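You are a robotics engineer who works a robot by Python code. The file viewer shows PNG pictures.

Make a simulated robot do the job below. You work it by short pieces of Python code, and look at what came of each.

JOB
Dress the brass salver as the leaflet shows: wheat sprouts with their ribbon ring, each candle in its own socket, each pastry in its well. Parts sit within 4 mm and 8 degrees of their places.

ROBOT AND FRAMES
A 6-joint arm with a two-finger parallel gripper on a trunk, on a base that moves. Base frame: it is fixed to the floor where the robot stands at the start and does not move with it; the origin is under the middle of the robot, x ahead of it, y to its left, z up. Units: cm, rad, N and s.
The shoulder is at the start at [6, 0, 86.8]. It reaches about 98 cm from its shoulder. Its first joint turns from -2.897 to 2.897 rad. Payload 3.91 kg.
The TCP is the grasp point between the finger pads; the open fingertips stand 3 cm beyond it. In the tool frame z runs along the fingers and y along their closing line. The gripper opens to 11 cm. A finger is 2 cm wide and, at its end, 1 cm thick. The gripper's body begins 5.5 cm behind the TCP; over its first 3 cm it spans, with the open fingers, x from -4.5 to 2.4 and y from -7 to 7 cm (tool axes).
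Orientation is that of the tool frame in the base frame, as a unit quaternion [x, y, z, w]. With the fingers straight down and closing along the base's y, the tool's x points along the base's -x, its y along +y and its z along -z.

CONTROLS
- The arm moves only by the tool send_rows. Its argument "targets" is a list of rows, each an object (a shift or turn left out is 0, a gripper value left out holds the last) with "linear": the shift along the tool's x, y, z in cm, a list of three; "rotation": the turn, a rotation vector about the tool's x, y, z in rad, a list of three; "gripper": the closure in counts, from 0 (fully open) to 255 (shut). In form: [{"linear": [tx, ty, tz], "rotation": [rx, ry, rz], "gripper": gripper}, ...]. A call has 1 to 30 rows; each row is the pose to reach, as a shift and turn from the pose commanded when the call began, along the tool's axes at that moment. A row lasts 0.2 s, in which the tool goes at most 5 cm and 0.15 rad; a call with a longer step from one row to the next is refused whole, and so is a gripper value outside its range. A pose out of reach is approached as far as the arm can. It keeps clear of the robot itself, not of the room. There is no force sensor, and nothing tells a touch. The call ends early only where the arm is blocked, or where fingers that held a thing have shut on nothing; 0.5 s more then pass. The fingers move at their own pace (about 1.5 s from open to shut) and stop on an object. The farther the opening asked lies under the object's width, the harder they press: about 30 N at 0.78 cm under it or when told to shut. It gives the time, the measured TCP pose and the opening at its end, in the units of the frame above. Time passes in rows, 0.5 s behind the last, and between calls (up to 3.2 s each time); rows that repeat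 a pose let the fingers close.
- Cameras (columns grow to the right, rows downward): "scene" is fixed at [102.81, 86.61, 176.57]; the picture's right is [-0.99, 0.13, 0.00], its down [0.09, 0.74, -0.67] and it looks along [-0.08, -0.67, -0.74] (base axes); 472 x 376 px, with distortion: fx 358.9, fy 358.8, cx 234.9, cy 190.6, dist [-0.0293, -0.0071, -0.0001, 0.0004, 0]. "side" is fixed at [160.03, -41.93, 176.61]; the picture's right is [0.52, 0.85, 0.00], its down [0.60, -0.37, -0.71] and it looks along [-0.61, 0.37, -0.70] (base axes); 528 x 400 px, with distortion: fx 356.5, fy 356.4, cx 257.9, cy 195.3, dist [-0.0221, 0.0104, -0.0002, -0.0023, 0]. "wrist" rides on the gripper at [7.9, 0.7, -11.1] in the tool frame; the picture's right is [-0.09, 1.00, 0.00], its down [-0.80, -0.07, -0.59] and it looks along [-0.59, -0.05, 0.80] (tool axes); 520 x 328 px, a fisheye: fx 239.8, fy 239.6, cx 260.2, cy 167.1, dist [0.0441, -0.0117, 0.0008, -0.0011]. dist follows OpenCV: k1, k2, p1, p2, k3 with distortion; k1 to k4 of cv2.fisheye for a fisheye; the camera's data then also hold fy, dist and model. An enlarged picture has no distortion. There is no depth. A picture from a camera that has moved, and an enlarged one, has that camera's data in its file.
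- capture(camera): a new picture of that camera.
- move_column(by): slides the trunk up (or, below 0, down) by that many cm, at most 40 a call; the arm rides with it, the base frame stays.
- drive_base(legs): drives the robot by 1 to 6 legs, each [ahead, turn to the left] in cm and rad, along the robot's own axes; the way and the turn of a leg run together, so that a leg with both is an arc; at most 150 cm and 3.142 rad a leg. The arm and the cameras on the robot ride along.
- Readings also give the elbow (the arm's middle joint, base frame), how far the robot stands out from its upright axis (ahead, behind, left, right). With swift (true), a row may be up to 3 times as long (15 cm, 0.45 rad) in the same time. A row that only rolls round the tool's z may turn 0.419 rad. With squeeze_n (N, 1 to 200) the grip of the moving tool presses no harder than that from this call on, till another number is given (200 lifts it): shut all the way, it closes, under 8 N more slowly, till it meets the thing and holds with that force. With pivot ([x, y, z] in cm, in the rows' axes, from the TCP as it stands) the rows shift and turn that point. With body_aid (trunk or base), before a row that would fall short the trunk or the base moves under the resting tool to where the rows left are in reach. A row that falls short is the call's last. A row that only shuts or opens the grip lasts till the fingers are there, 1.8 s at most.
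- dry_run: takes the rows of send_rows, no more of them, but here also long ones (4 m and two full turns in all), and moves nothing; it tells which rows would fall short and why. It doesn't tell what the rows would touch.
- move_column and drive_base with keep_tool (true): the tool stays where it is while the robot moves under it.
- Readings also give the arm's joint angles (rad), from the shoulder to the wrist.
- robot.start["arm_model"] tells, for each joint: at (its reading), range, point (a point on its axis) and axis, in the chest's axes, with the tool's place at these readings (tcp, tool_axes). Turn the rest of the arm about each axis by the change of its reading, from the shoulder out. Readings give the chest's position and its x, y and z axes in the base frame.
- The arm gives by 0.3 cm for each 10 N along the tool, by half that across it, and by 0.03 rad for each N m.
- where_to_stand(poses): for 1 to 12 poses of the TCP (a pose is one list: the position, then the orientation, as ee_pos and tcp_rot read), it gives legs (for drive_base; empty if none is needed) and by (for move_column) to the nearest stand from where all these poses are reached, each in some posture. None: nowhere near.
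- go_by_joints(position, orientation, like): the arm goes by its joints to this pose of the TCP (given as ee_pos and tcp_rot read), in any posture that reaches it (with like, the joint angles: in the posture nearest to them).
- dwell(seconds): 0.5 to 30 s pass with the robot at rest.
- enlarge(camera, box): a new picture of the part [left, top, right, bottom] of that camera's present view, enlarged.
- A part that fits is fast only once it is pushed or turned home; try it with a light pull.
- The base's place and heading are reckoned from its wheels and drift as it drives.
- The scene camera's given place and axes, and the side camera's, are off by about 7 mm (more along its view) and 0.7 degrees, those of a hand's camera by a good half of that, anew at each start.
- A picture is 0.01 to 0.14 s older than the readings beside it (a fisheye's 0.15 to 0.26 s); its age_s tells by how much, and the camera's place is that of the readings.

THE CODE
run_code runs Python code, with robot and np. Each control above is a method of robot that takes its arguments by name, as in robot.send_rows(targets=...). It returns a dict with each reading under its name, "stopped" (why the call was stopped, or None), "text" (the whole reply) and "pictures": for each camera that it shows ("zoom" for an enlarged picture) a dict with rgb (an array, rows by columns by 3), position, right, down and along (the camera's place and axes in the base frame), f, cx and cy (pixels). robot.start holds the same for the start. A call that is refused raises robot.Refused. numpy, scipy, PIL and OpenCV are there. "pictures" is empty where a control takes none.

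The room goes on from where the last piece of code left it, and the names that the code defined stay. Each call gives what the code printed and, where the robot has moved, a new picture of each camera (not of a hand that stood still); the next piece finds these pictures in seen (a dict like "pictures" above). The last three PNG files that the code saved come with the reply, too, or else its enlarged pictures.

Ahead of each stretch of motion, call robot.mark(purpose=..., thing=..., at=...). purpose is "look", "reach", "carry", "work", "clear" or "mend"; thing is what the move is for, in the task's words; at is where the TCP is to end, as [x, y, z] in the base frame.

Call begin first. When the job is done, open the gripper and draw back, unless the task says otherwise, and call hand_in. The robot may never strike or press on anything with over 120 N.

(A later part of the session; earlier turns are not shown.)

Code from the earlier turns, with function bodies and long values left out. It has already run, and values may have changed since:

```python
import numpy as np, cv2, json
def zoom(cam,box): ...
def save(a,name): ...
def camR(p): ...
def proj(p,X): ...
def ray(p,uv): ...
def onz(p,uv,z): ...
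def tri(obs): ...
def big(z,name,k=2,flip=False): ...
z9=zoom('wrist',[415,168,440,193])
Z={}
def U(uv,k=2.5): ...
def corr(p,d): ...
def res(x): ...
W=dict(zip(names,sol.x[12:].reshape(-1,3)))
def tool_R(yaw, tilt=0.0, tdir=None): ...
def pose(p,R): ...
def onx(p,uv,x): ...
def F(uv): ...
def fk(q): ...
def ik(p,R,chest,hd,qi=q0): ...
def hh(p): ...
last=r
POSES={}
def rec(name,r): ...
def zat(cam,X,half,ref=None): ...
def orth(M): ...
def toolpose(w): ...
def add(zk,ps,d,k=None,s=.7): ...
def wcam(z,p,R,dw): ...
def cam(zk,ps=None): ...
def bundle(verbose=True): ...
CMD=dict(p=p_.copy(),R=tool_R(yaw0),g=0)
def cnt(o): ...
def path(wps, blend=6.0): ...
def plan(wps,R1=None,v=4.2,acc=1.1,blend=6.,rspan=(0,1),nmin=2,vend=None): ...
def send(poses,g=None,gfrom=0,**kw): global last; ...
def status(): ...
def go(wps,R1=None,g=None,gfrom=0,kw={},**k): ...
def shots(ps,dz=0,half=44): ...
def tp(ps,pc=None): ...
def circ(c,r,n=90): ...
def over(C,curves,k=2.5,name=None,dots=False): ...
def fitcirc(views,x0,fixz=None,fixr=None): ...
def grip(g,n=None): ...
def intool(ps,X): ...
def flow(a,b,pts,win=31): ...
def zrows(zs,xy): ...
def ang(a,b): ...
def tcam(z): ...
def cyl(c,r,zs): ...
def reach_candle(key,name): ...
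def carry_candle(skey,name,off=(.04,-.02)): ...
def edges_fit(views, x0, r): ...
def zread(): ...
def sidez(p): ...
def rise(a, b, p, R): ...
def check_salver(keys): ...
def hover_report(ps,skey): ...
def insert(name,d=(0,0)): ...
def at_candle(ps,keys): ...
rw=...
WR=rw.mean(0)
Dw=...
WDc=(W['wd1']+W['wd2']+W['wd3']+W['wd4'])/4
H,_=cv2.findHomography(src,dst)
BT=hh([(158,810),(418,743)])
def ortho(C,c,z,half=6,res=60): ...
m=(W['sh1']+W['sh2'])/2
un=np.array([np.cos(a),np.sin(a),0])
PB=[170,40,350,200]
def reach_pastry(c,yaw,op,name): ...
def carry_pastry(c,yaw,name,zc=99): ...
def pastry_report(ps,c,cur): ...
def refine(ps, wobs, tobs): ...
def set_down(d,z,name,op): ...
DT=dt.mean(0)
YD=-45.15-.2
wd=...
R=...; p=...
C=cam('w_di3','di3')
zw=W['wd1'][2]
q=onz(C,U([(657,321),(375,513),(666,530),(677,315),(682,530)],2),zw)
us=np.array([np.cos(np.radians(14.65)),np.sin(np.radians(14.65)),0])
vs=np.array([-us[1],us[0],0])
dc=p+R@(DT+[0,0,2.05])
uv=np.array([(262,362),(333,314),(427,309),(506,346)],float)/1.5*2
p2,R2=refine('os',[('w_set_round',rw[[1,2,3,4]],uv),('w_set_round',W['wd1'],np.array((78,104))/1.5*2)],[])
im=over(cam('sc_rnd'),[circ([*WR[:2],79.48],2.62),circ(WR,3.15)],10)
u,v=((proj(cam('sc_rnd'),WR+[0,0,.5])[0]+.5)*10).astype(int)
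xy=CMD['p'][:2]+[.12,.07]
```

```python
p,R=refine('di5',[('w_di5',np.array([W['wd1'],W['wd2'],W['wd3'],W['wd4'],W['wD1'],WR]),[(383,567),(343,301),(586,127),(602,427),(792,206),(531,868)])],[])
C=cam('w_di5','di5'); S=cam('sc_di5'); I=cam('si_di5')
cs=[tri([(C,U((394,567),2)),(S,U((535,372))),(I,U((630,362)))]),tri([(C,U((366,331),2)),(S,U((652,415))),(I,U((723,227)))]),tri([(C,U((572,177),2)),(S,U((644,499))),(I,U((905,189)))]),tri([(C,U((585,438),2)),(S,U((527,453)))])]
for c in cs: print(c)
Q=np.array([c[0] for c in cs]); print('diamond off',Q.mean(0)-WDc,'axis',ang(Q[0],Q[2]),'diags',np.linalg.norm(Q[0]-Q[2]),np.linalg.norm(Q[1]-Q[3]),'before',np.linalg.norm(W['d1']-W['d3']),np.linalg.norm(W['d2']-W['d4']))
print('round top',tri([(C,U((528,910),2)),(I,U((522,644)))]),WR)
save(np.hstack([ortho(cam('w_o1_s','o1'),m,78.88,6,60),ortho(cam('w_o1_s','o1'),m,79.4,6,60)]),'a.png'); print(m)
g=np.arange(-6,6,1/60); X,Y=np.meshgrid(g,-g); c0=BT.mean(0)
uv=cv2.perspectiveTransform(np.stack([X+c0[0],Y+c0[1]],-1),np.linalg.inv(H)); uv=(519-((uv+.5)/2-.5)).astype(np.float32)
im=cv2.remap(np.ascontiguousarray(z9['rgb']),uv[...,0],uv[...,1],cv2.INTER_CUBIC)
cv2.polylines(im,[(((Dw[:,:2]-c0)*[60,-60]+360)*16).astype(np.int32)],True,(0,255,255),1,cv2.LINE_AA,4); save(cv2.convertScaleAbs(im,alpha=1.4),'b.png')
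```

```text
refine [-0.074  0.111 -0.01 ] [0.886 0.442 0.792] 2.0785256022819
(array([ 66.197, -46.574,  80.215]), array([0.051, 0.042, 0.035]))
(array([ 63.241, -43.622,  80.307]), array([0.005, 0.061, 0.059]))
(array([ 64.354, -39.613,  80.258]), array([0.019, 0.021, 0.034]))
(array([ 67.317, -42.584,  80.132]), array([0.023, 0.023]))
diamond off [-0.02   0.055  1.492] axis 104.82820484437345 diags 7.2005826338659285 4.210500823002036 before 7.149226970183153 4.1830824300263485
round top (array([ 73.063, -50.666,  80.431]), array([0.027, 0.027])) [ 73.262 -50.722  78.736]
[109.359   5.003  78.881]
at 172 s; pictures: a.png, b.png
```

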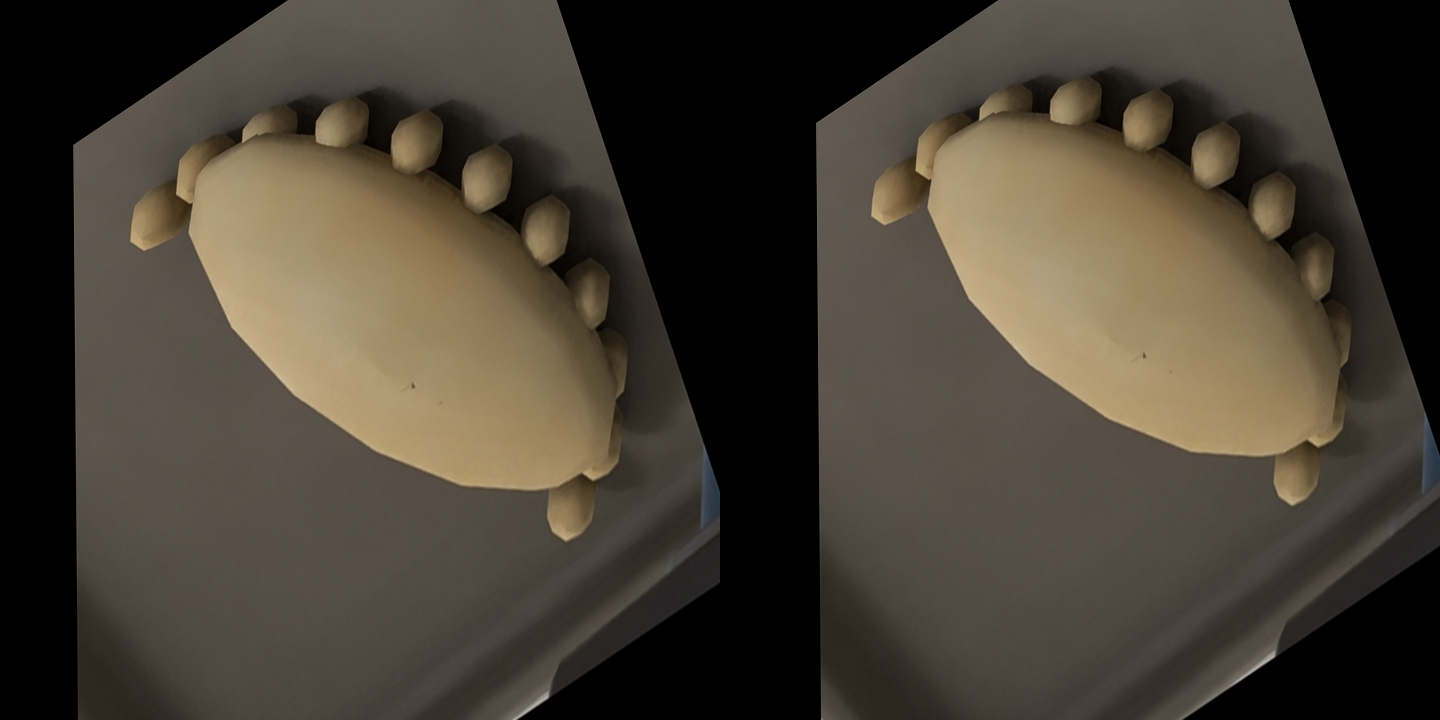

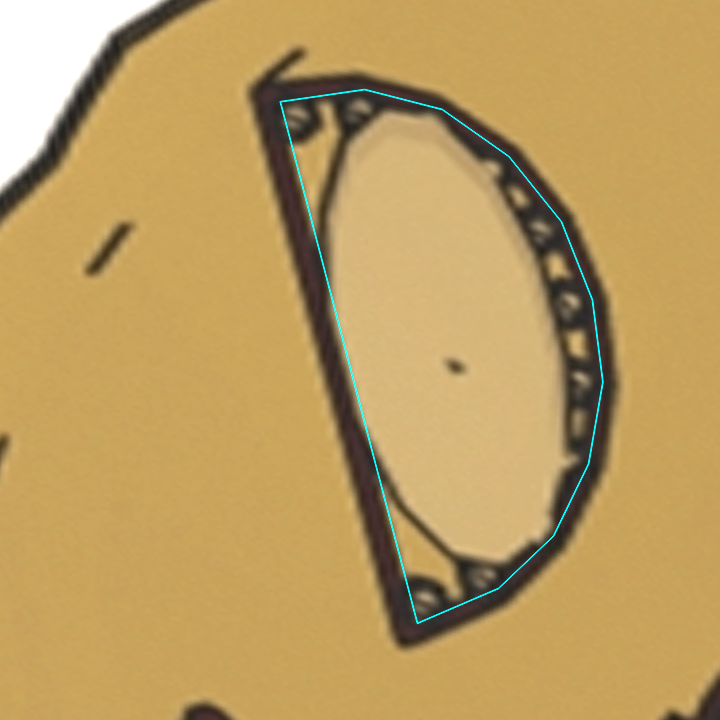

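```python
cS=(m+1.65*un)[:2]+[-.02,.08]; YS=ang(W['sh1'],W['sh2'])-180
robot.mark(purpose='reach',thing='half-moon pastry',at=[*map(float,cS),82.15])
go([[80,-26,98],[*cS,92],[*cS,82.15]],tool_R(np.radians(YS)),g=cnt(6.3),v=4.7,acc=1.1,vend=.45,blend=[10,6.5],rspan=(0,.8))
rec('s1',last); Z['w_s1']=zoom('wrist',PB); big(Z['w_s1'],'c.png',2)
```

```text
t 177.2 cmd [110.275   6.442  82.15 ] cam-cmd [-0.014 -0.057 -0.017] read-cmd [ 0.025  0.038 -0.07 ] rot mrad [-0.795 -4.705  1.428] open 6.28 chest z 110.5 q [0.202, 0.99, 0.0, 1.484, 0.0, 0.665, 0.672]
s1 [110.3    6.48  82.08] cam in tool [  7.892   0.598 -11.144] [[-0.0877, 0.9961, 0.0014], [-0.8009, -0.0697, -0.5946], [-0.5922, -0.0533, 0.804]]
at 177 s; pictures: scene, wrist, side, c.png
```

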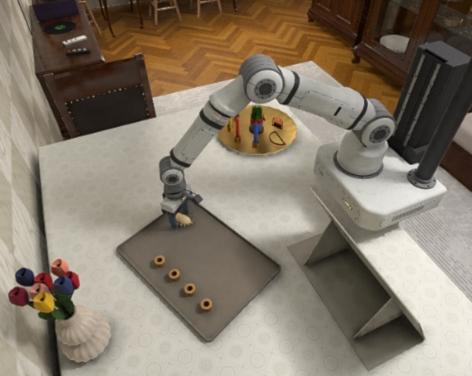

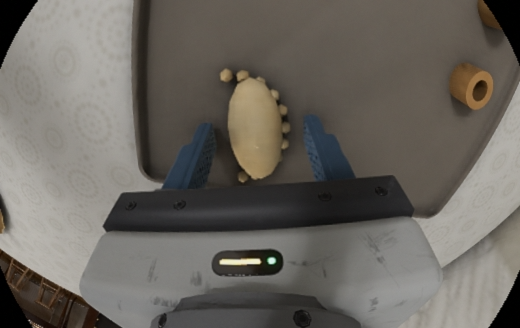

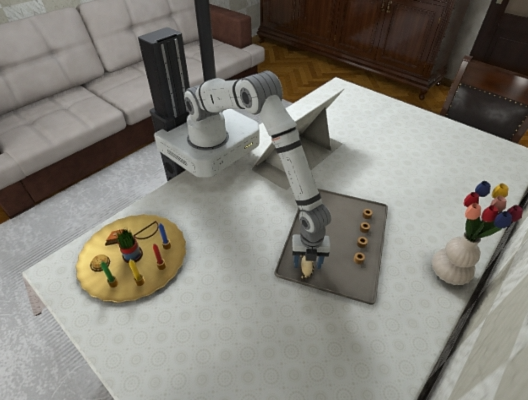

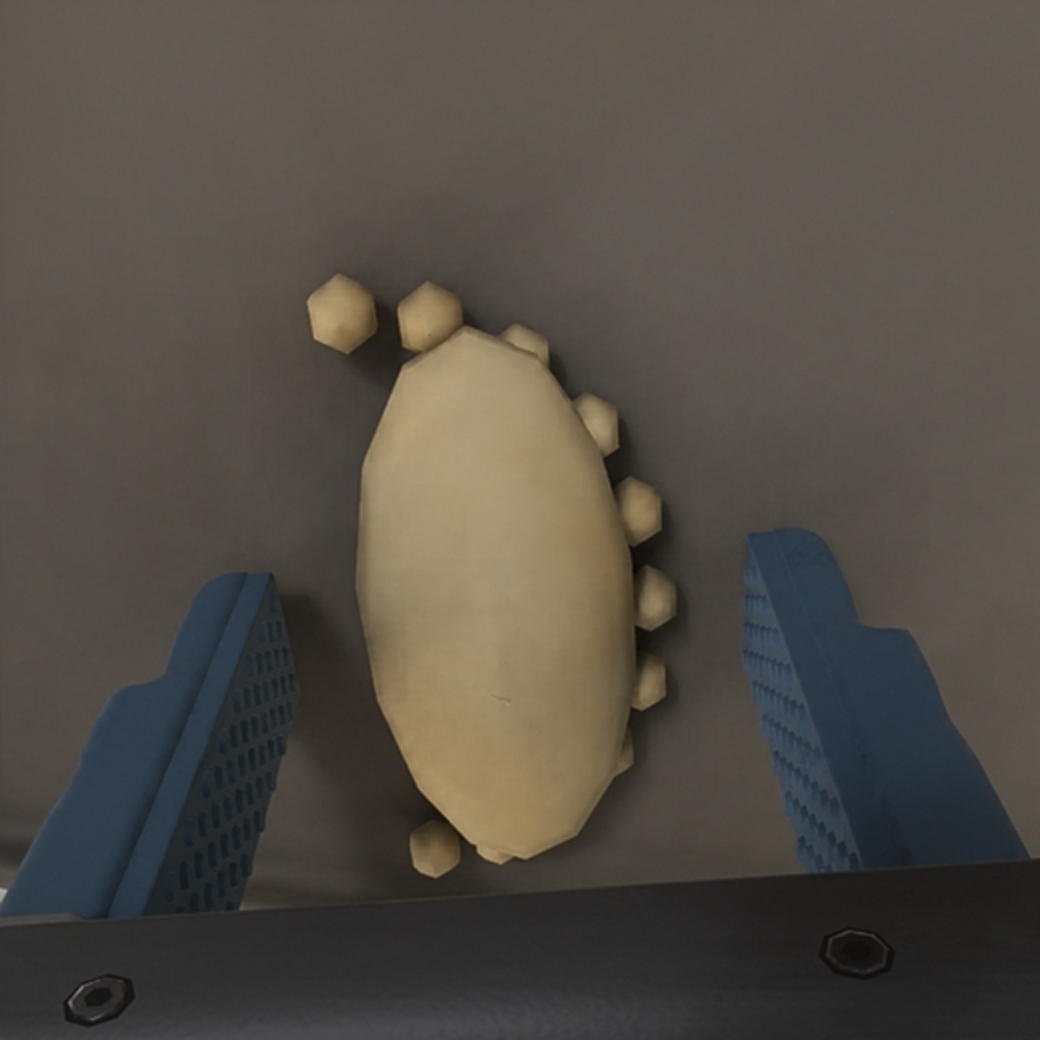

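```python
print(onz(tcam(Z['w_s1']),U([(342,314),(435,848),(652,597)],2),82.1-78.88))
grip(cnt(3.1),2); rec('s2',last); Z['w_s2']=zoom('wrist',PB); big(Z['w_s2'],'c.png',2)
save(np.hstack([zat('scene',m,40)['rgb'],zat('side',m,44)['rgb'][:376]]),'a.png')
```

```text
[[ 4.162 -1.717  3.22 ]
 [-4.195 -1.674  3.22 ]
 [ 0.023  1.944  3.22 ]]
t 179.5 cmd [110.275   6.442  82.15 ] cam-cmd [-0.025 -0.111 -0.031] read-cmd [ 0.015 -0.012 -0.08 ] rot mrad [-1.259 -3.674  1.627] open 3.19 chest z 110.5 q [0.202, 0.991, 0.0, 1.482, 0.0, 0.667, 0.672]
s2 [110.29   6.43  82.07] cam in tool [  7.877   0.582 -11.149] [[-0.0876, 0.9962, 0.0005], [-0.8017, -0.0701, -0.5936], [-0.5914, -0.0524, 0.8047]]
at 180 s; pictures: scene, wrist, side, c.png, a.png
```

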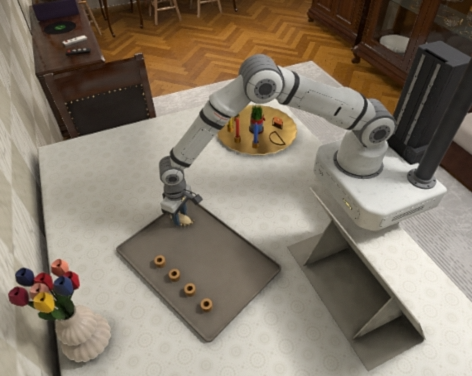

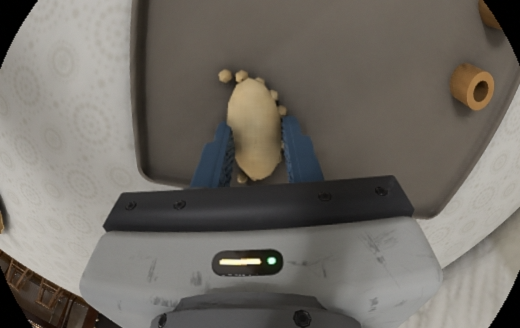

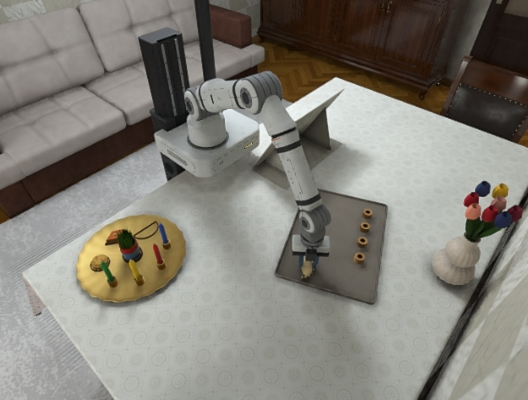

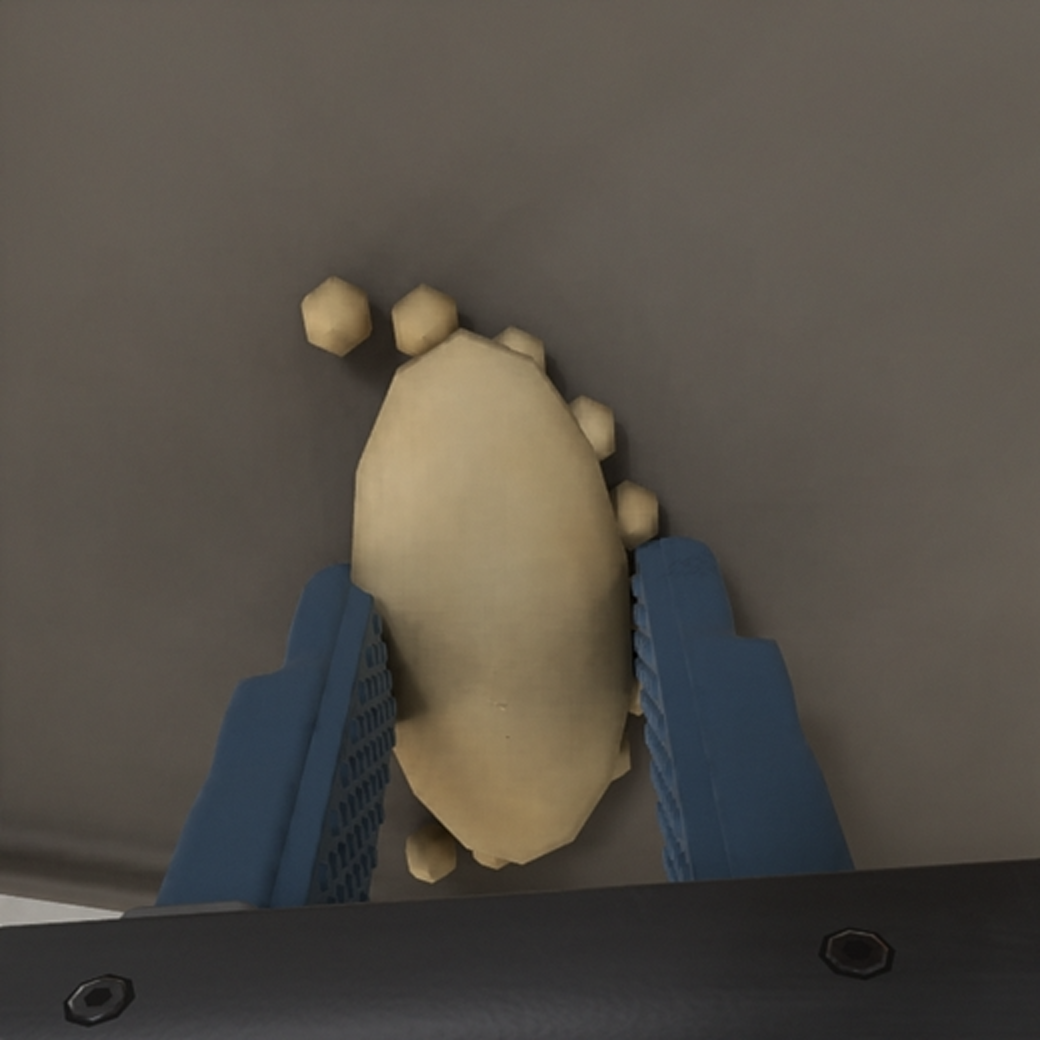

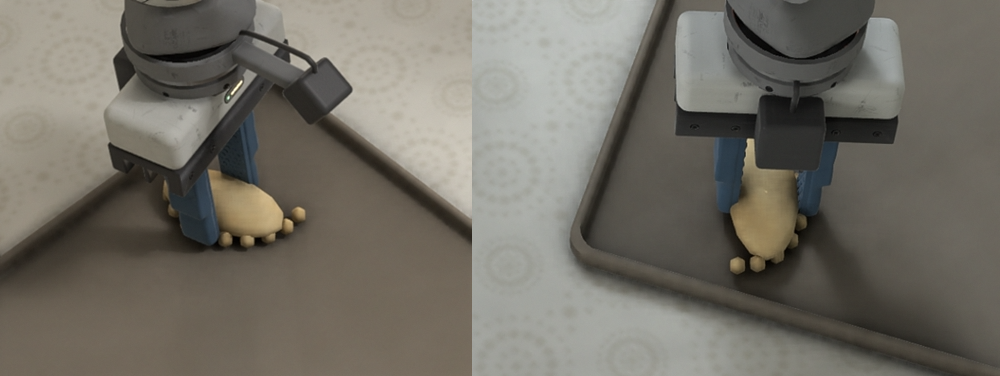

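```python
bt=onz(tcam(Z['w_s2']),U([(337,317),(431,853)],2),3.2); print(bt)
d=bt[0]-bt[1]; skew=np.degrees(np.arctan2(d[1],d[0]))   # bead chord against tool x (tool z points down)
YW=14.65-90+skew; Rw=tool_R(np.radians(YW)); print('chord will be at',ang(Rw.apply(bt[1]),Rw.apply(bt[0])))
BM=(Dw[0]+Dw[10])/2+.29*us; cW=(BM-Rw.apply(bt.mean(0)))[:2]+[.1,.02]; print(BM,cW)
p=CMD['p'].copy(); robot.mark(purpose='carry',thing='half-moon pastry',at=[*map(float,cW),82.05])
go([p+[0,0,2.5]],v=1.2,acc=.5)
zz=zoom('wrist',PB); f=flow(Z['w_s2'],zz,[(168,158),(215,426)],31); print(f)
if np.abs(f).max()<5 and last['opening']>3.0:
    go([[p[0],p[1],93],[*cW,99.5],[*cW,83.3]],Rw,v=4.2,acc=.7,vend=.45,blend=[6,4],rspan=(.05,.78))
    Dc=np.vstack([Dw,Dw[:1]]); pastry_report('s3',cW,[Dc])
else: big(zz,'c.png',2)
```

```text
[[ 4.138 -1.781  3.2  ]
 [-4.277 -1.749  3.2  ]]
chord will be at 104.65000000000002
[ 66.903 -33.123  78.736] [ 68.695 -32.595]
t 180.9 cmd [110.275   6.442  84.65 ] cam-cmd [-0.081 -0.005  0.036] read-cmd [ 0.035 -0.272  0.12 ] rot mrad [-1.098 -1.78   0.674] open 3.19 chest z 110.5 q [0.202, 0.942, 0.0, 1.497, 0.0, 0.702, 0.672]
[[ 14.594 -25.498]
 [  5.61  -45.654]]
at 181 s; pictures: scene, wrist, side, c.png
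```

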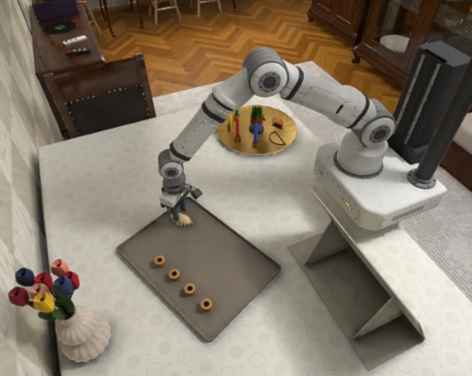

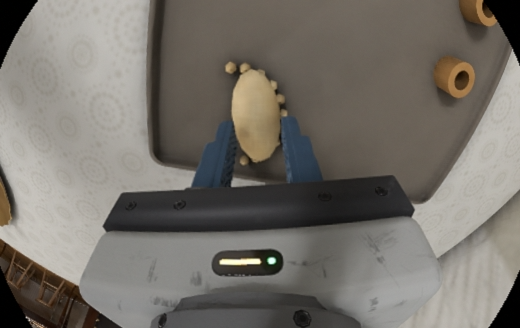

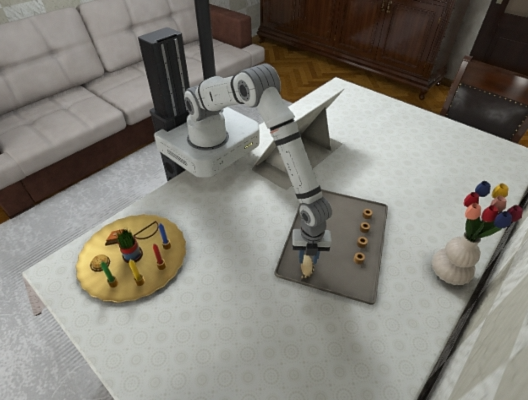

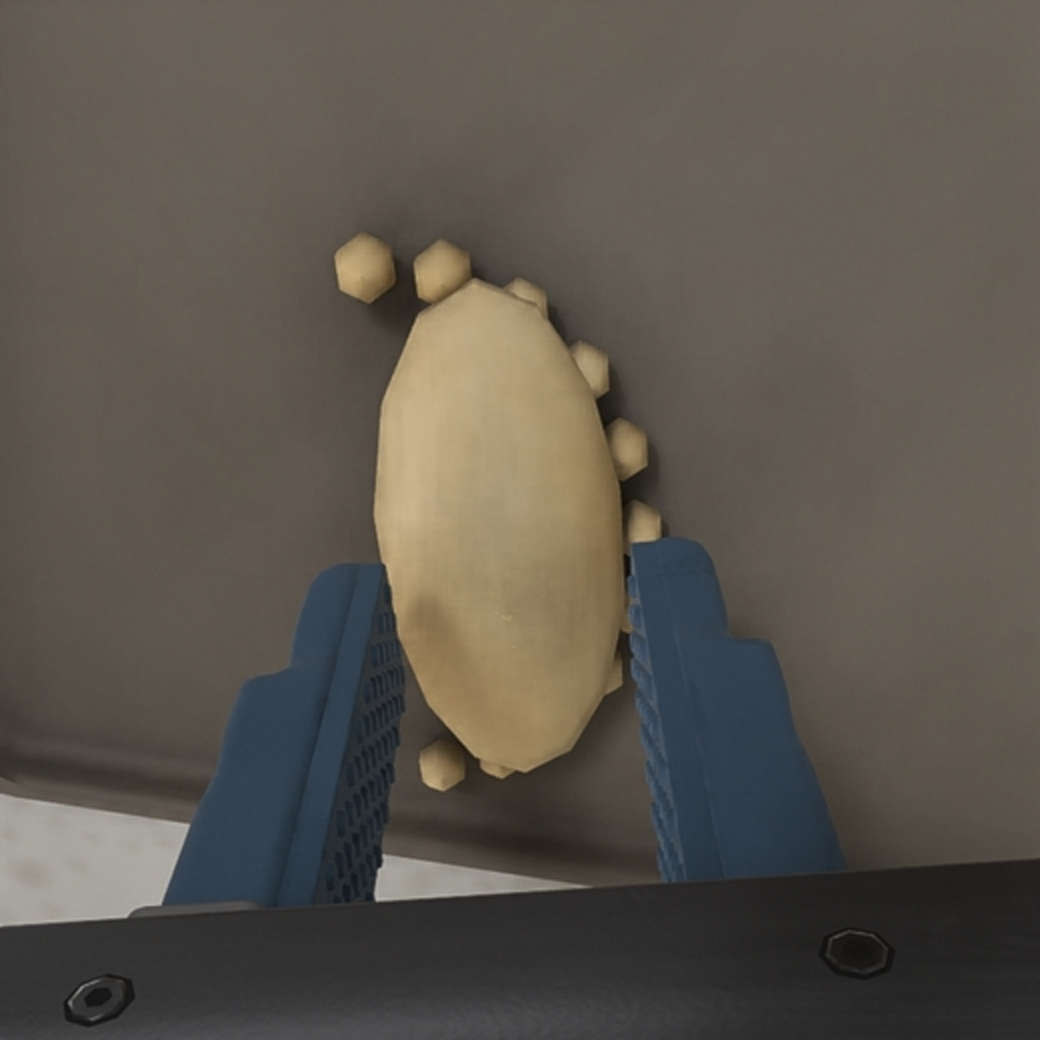

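```python
robot.mark(purpose='mend',thing='half-moon pastry',at=[*map(float,cS),82.0])
send(zrows([84.6,84.45,84.2,83.7,83.1,82.55,82.15,82.0],cS),cnt(5.4),squeeze_n=200)
Z['w_s1b']=zoom('wrist',PB)
grip(cnt(2.0),2); rec('s2',last); Z['w_s2']=zoom('wrist',PB); big(Z['w_s2'],'c.png',2)
save(np.hstack([zat('scene',m,40)['rgb'],zat('side',m,44)['rgb'][:376],Z['w_s1b']['rgb'][100:476]]),'a.png')
```

```text
t 183.3 cmd [110.275   6.442  82.   ] cam-cmd [-0.066 -0.131 -0.09 ] read-cmd [-0.125 -0.072 -0.02 ] rot mrad [-1.442 -2.136 -1.192] open 5.37 chest z 110.5 q [0.202, 0.991, 0.0, 1.485, 0.0, 0.665, 0.672]
t 185.3 cmd [110.275   6.442  82.   ] cam-cmd [ 0.035  0.065 -0.063] read-cmd [0.075 0.078 0.01 ] rot mrad [-0.236  0.629 -0.741] open 2.97 chest z 110.5 q [0.201, 0.993, 0.0, 1.48, -0.002, 0.67, 0.674]
s2 [110.35   6.52  82.01] cam in tool [  7.943   0.655 -11.015] [[-0.088, 0.9961, 0.0002], [-0.8007, -0.0706, -0.595], [-0.5926, -0.0525, 0.8038]]
at 185 s; pictures: scene, wrist, side, c.png, a.png
```

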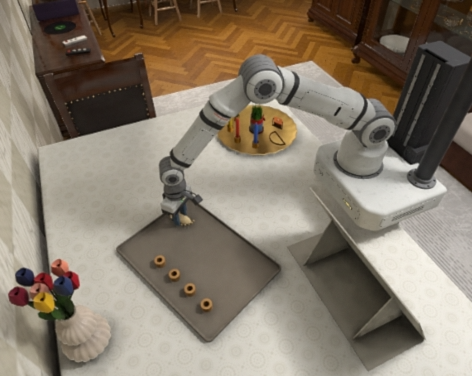

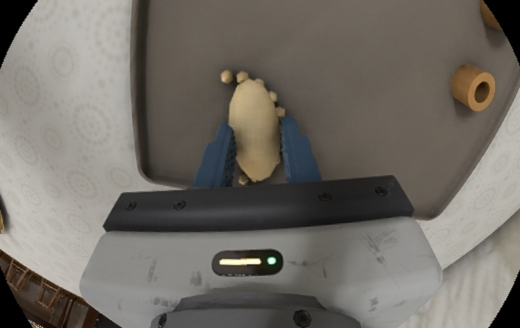

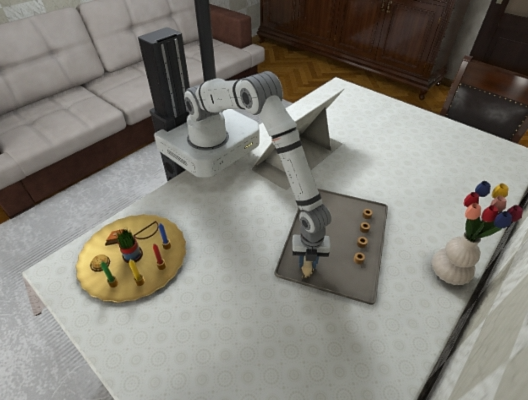

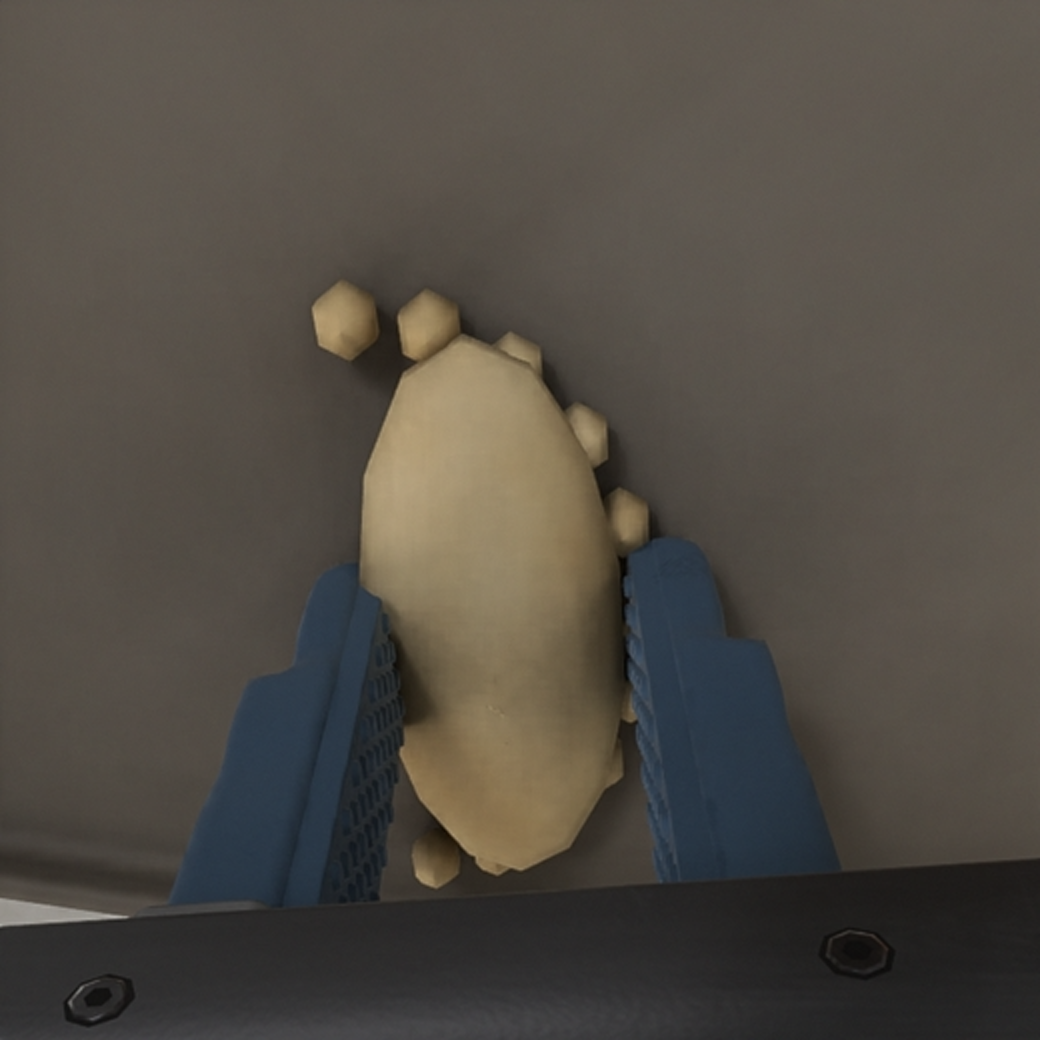

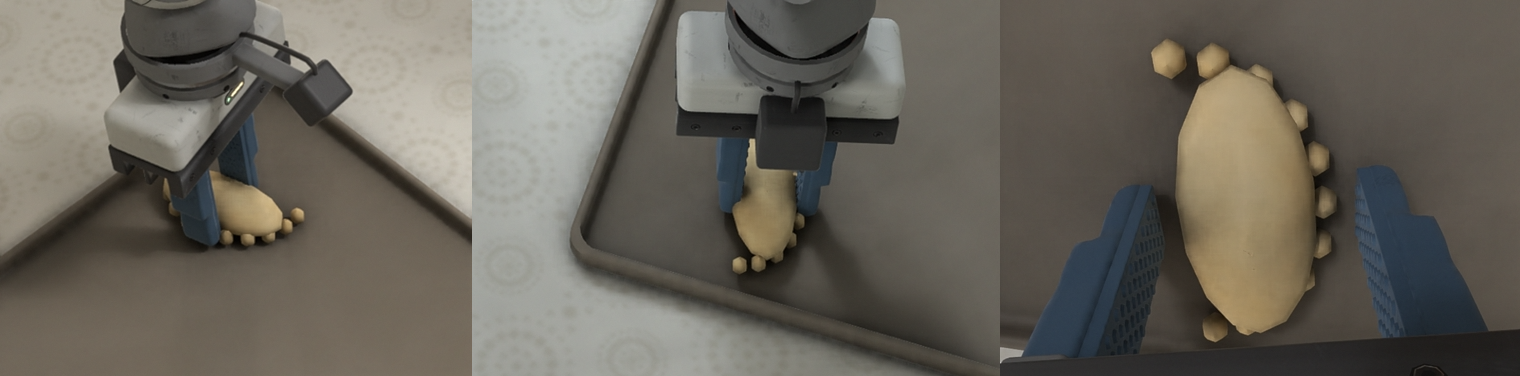

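```python
bt=onz(tcam(Z['w_s2']),U([(346,320),(436,858)],2),3.08); print(bt); bt[:,1]/=.935
d=bt[0]-bt[1]; skew=np.degrees(np.arctan2(d[1],d[0]))
YW=14.65-90+skew; Rw=tool_R(np.radians(YW)); cW=(BM-Rw.apply(bt.mean(0)))[:2]+[.1,.02]; print(YW,cW)
p=CMD['p'].copy(); robot.mark(purpose='carry',thing='half-moon pastry',at=[*map(float,cW),82.05])
go([p+[0,0,2.5]],v=1.2,acc=.5)
zz=zoom('wrist',PB); f=flow(Z['w_s2'],zz,[(173,160),(218,429)],31); print(f)
if np.abs(f).max()<5 and last['opening']>2.7:
    go([[p[0],p[1],93],[*cW,99.5],[*cW,83.3]],Rw,v=4.2,acc=.7,vend=.45,blend=[6,4],rspan=(.05,.78))
    Dc=np.vstack([Dw,Dw[:1]]); pastry_report('s3',cW,[Dc])
else: big(zz,'c.png',2)
```

```text
[[ 4.124 -1.658  3.08 ]
 [-4.291 -1.662  3.08 ]]
-75.32285866464082 [ 68.7   -32.572]
t 186.7 cmd [110.275   6.442  84.5  ] cam-cmd [-0.051 -0.047  0.042] read-cmd [-0.085 -0.062  0.01 ] rot mrad [-0.541  0.18   1.009] open 2.9 chest z 110.5 q [0.201, 0.946, 0.0, 1.496, -0.002, 0.702, 0.674]
[[ 0.805 -0.132]
 [ 5.443  5.898]]
at 187 s; pictures: scene, wrist, side, c.png
```

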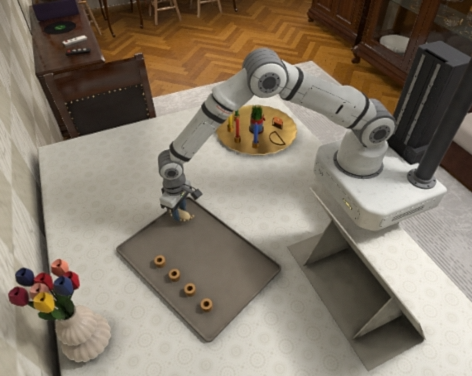

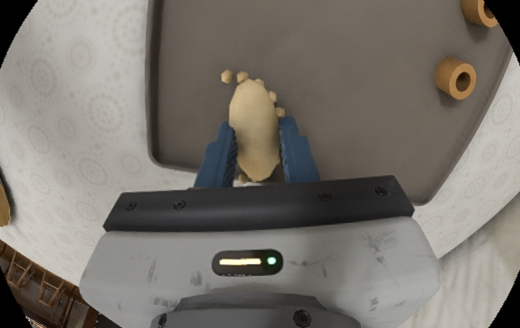

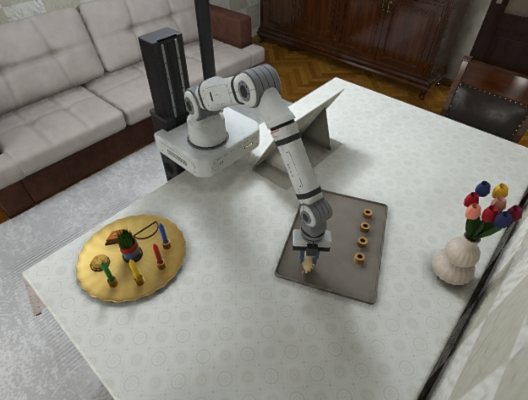

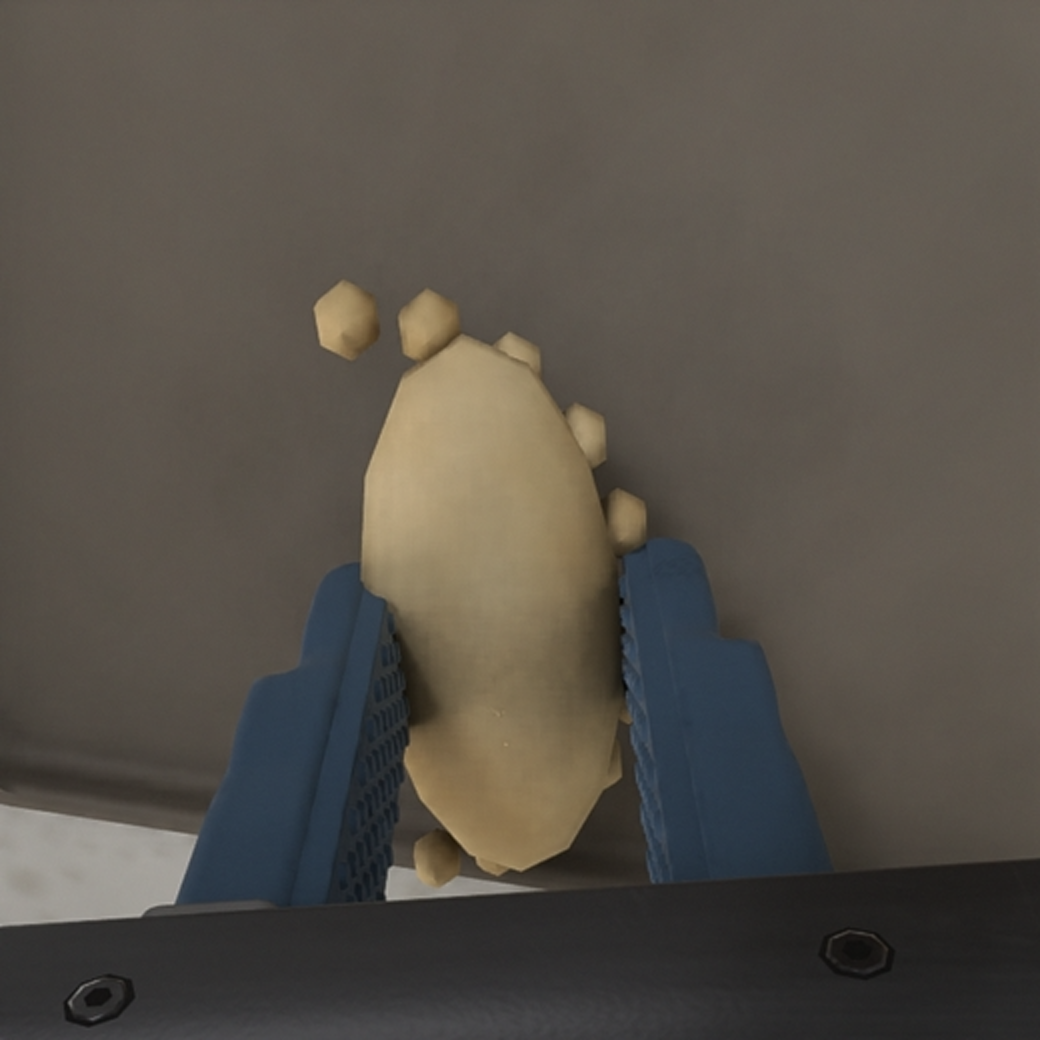

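```python
go([[p[0],p[1],93],[*cW,99.5],[*cW,83.3]],Rw,v=4.2,acc=.7,vend=.45,blend=[6,4],rspan=(.05,.78),kw=dict(squeeze_n=1.5))
Dc=np.vstack([Dw,Dw[:1]]); pastry_report('s3',cW,[Dc])
```

```text
t 192.3 cmd [ 68.7   -32.572  83.3  ] cam-cmd [-0.028  0.007  0.124] read-cmd [ 0.07  -0.048  0.   ] rot mrad [-1.842  0.416  4.079] open 2.9 chest z 110.5 q [1.326, 0.684, 0.0, 2.239, -0.007, 0.218, 0.264]
s3 [ 68.77 -32.62  83.3 ] cam in tool [  7.971   0.577 -11.231] [[-0.0874, 0.9962, -0.0018], [-0.802, -0.0714, -0.5929], [-0.5908, -0.0503, 0.8053]]
at 192 s; pictures: scene, wrist, side, a.png, b.png, c.png
```

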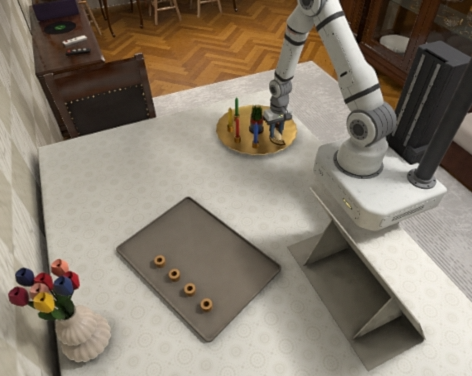

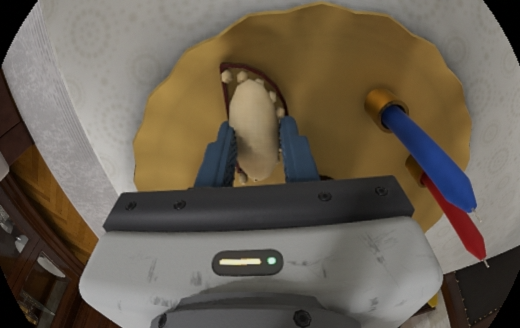

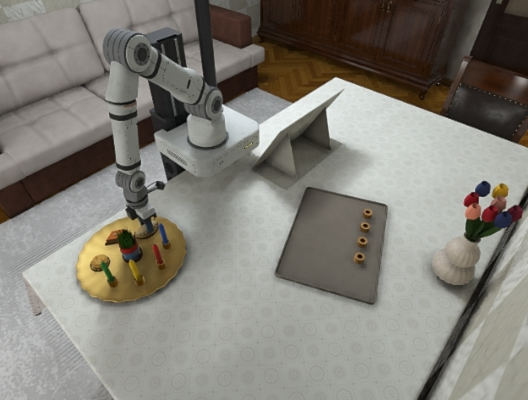

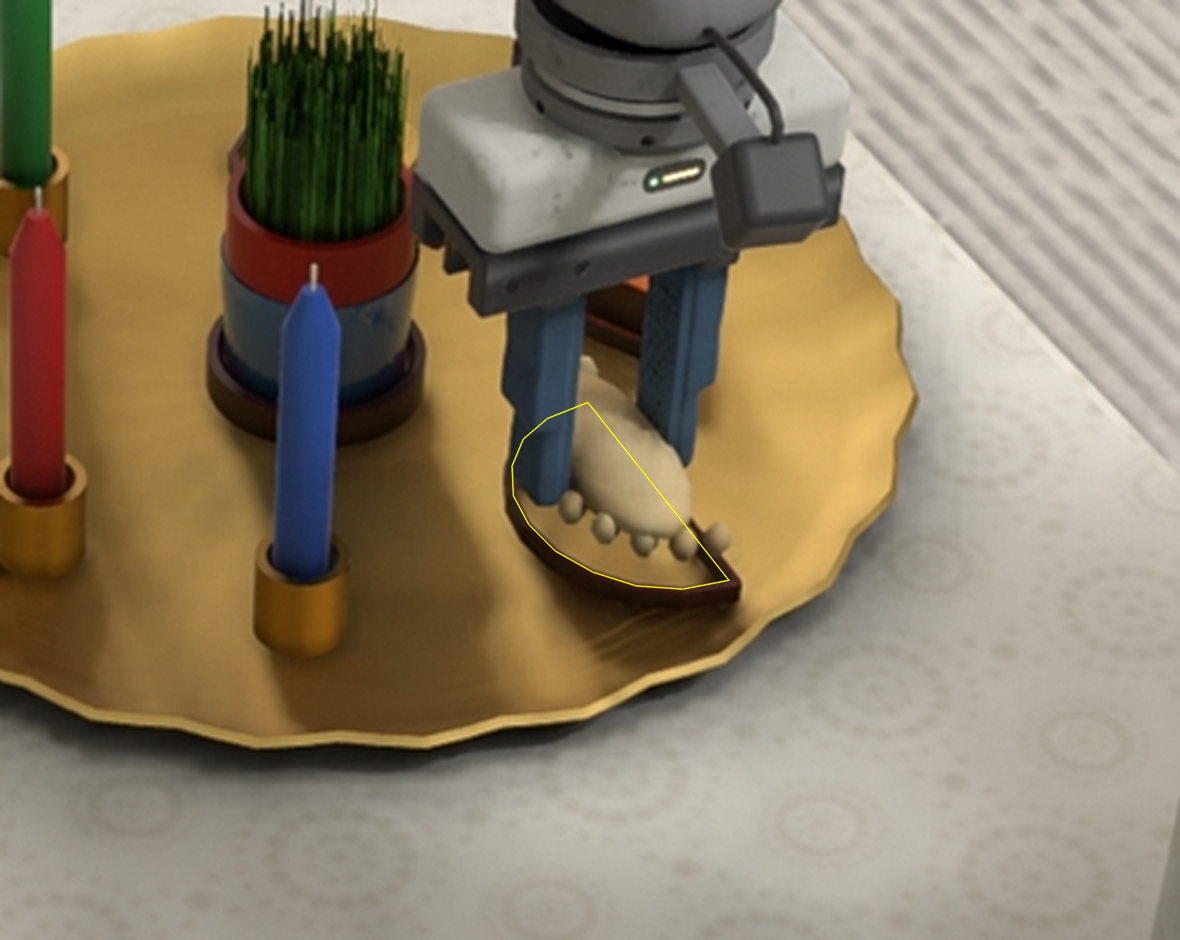

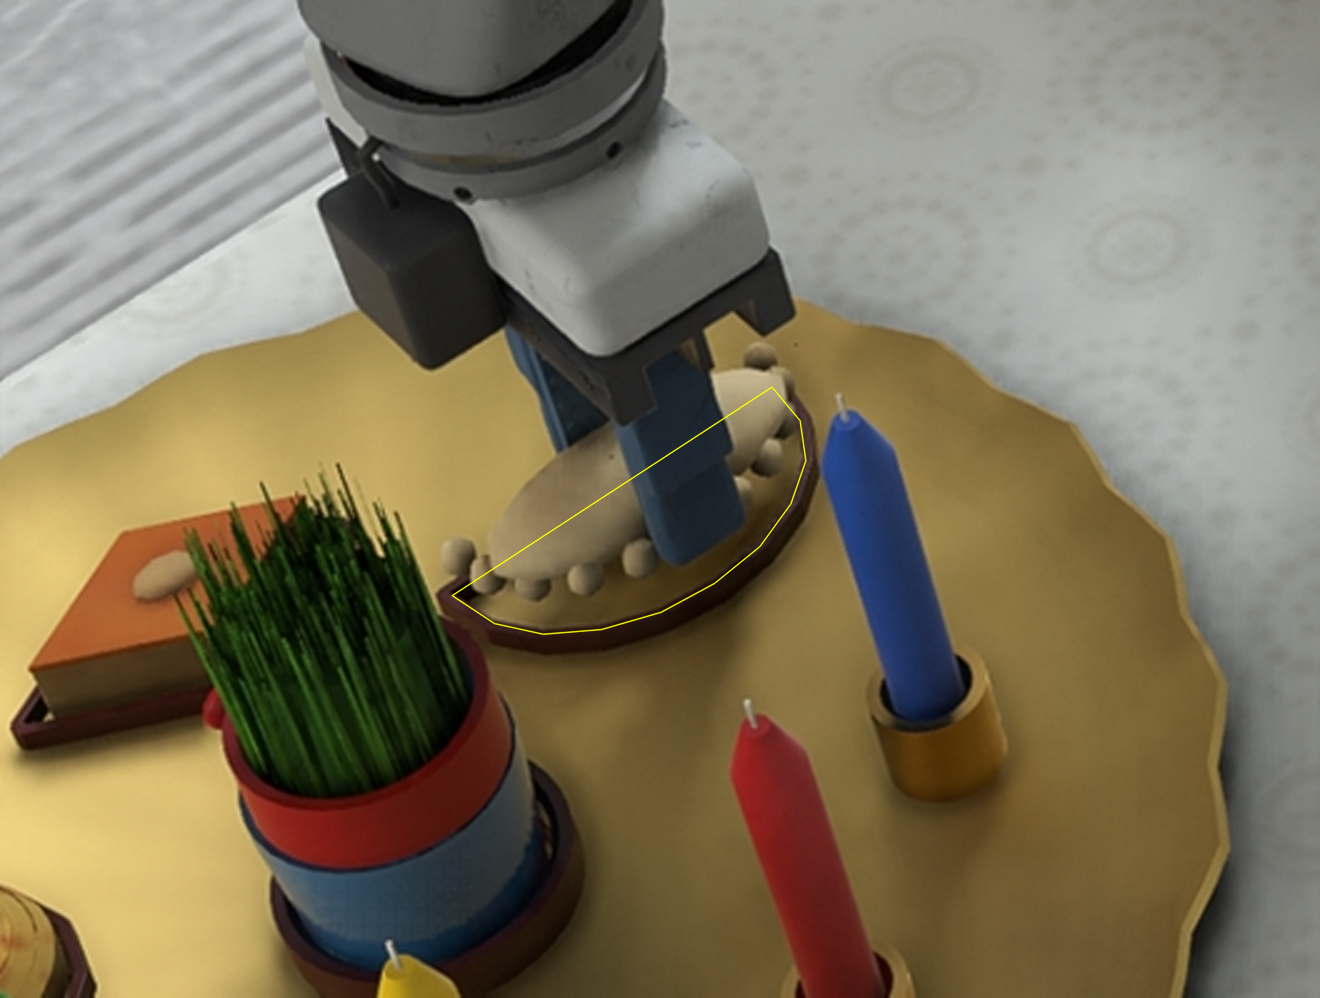

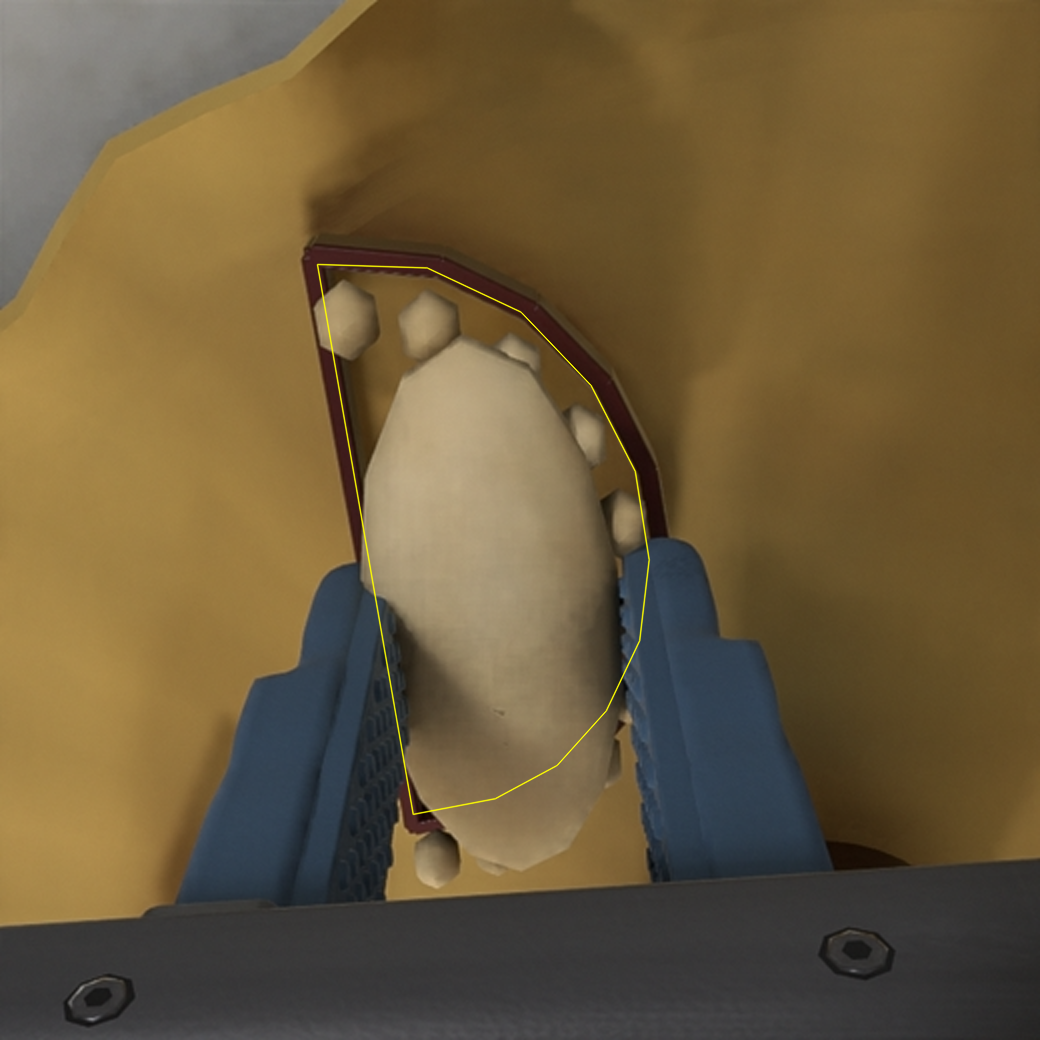

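```python
p,R=refine('s3',[('w_s3',Dw[[10,0]],[(322,266),(417,818)])],[('sc_s3','Tscr1r',(513,286)),('sc_s3','Tscr2r',(581,268)),('si_s3','Tscr1',(594,387))])
b2=tri([(cam('w_s3','s3'),U((347,320),2)),(cam('sc_s3'),U((716,539))),(cam('si_s3'),U((760,357)))]); b1=tri([(cam('w_s3','s3'),U((437,858),2)),(cam('si_s3'),U((458,555)))])
print(b1,b2,ang(b1[0],b2[0]))
mid=(b1[0]+b2[0])/2-.13*us; BM=(Dw[0]+Dw[10])/2+.26*us; off=(BM-mid)[:2]; print('off',off,'by tool',(BM-(p+R@bt.mean(0))))
if np.linalg.norm(off)<.3:
    xy=CMD['p'][:2]+.6*off
    go([[*xy,82.8],[*xy,82.0]],v=.5,acc=.25,vend=.1,blend=.2); print(zread())
    pastry_report('s4',cW,[Dc])
```

```text
refine [-0.043  0.028 -0.11 ] [-1.479  2.414  1.684] 2.5459566108272775
(array([ 68.167, -37.09 ,  80.301]), array([0.034, 0.034])) (array([ 65.978, -28.956,  80.273]), array([0.053, 0.058, 0.058])) 105.06500845497528
off [-0.073 -0.074] by tool [-0.102 -0.015 -1.442]
t 193.6 cmd [ 68.656 -32.616  82.   ] cam-cmd [-0.103 -0.034 -0.066] read-cmd [-0.116  0.136  0.05 ] rot mrad [-3.105  0.136  2.517] open 2.9 chest z 110.5 q [1.328, 0.719, 0.0, 2.231, -0.007, 0.192, 0.262]
81.9920731204897
s4 [ 68.54 -32.48  82.05] cam in tool [  7.738   0.64  -10.981] [[-0.089, 0.996, -0.0018], [-0.8012, -0.0726, -0.5939], [-0.5918, -0.0512, 0.8045]]
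at 194 s; pictures: scene, wrist, side, a.png, b.png, c.png
```

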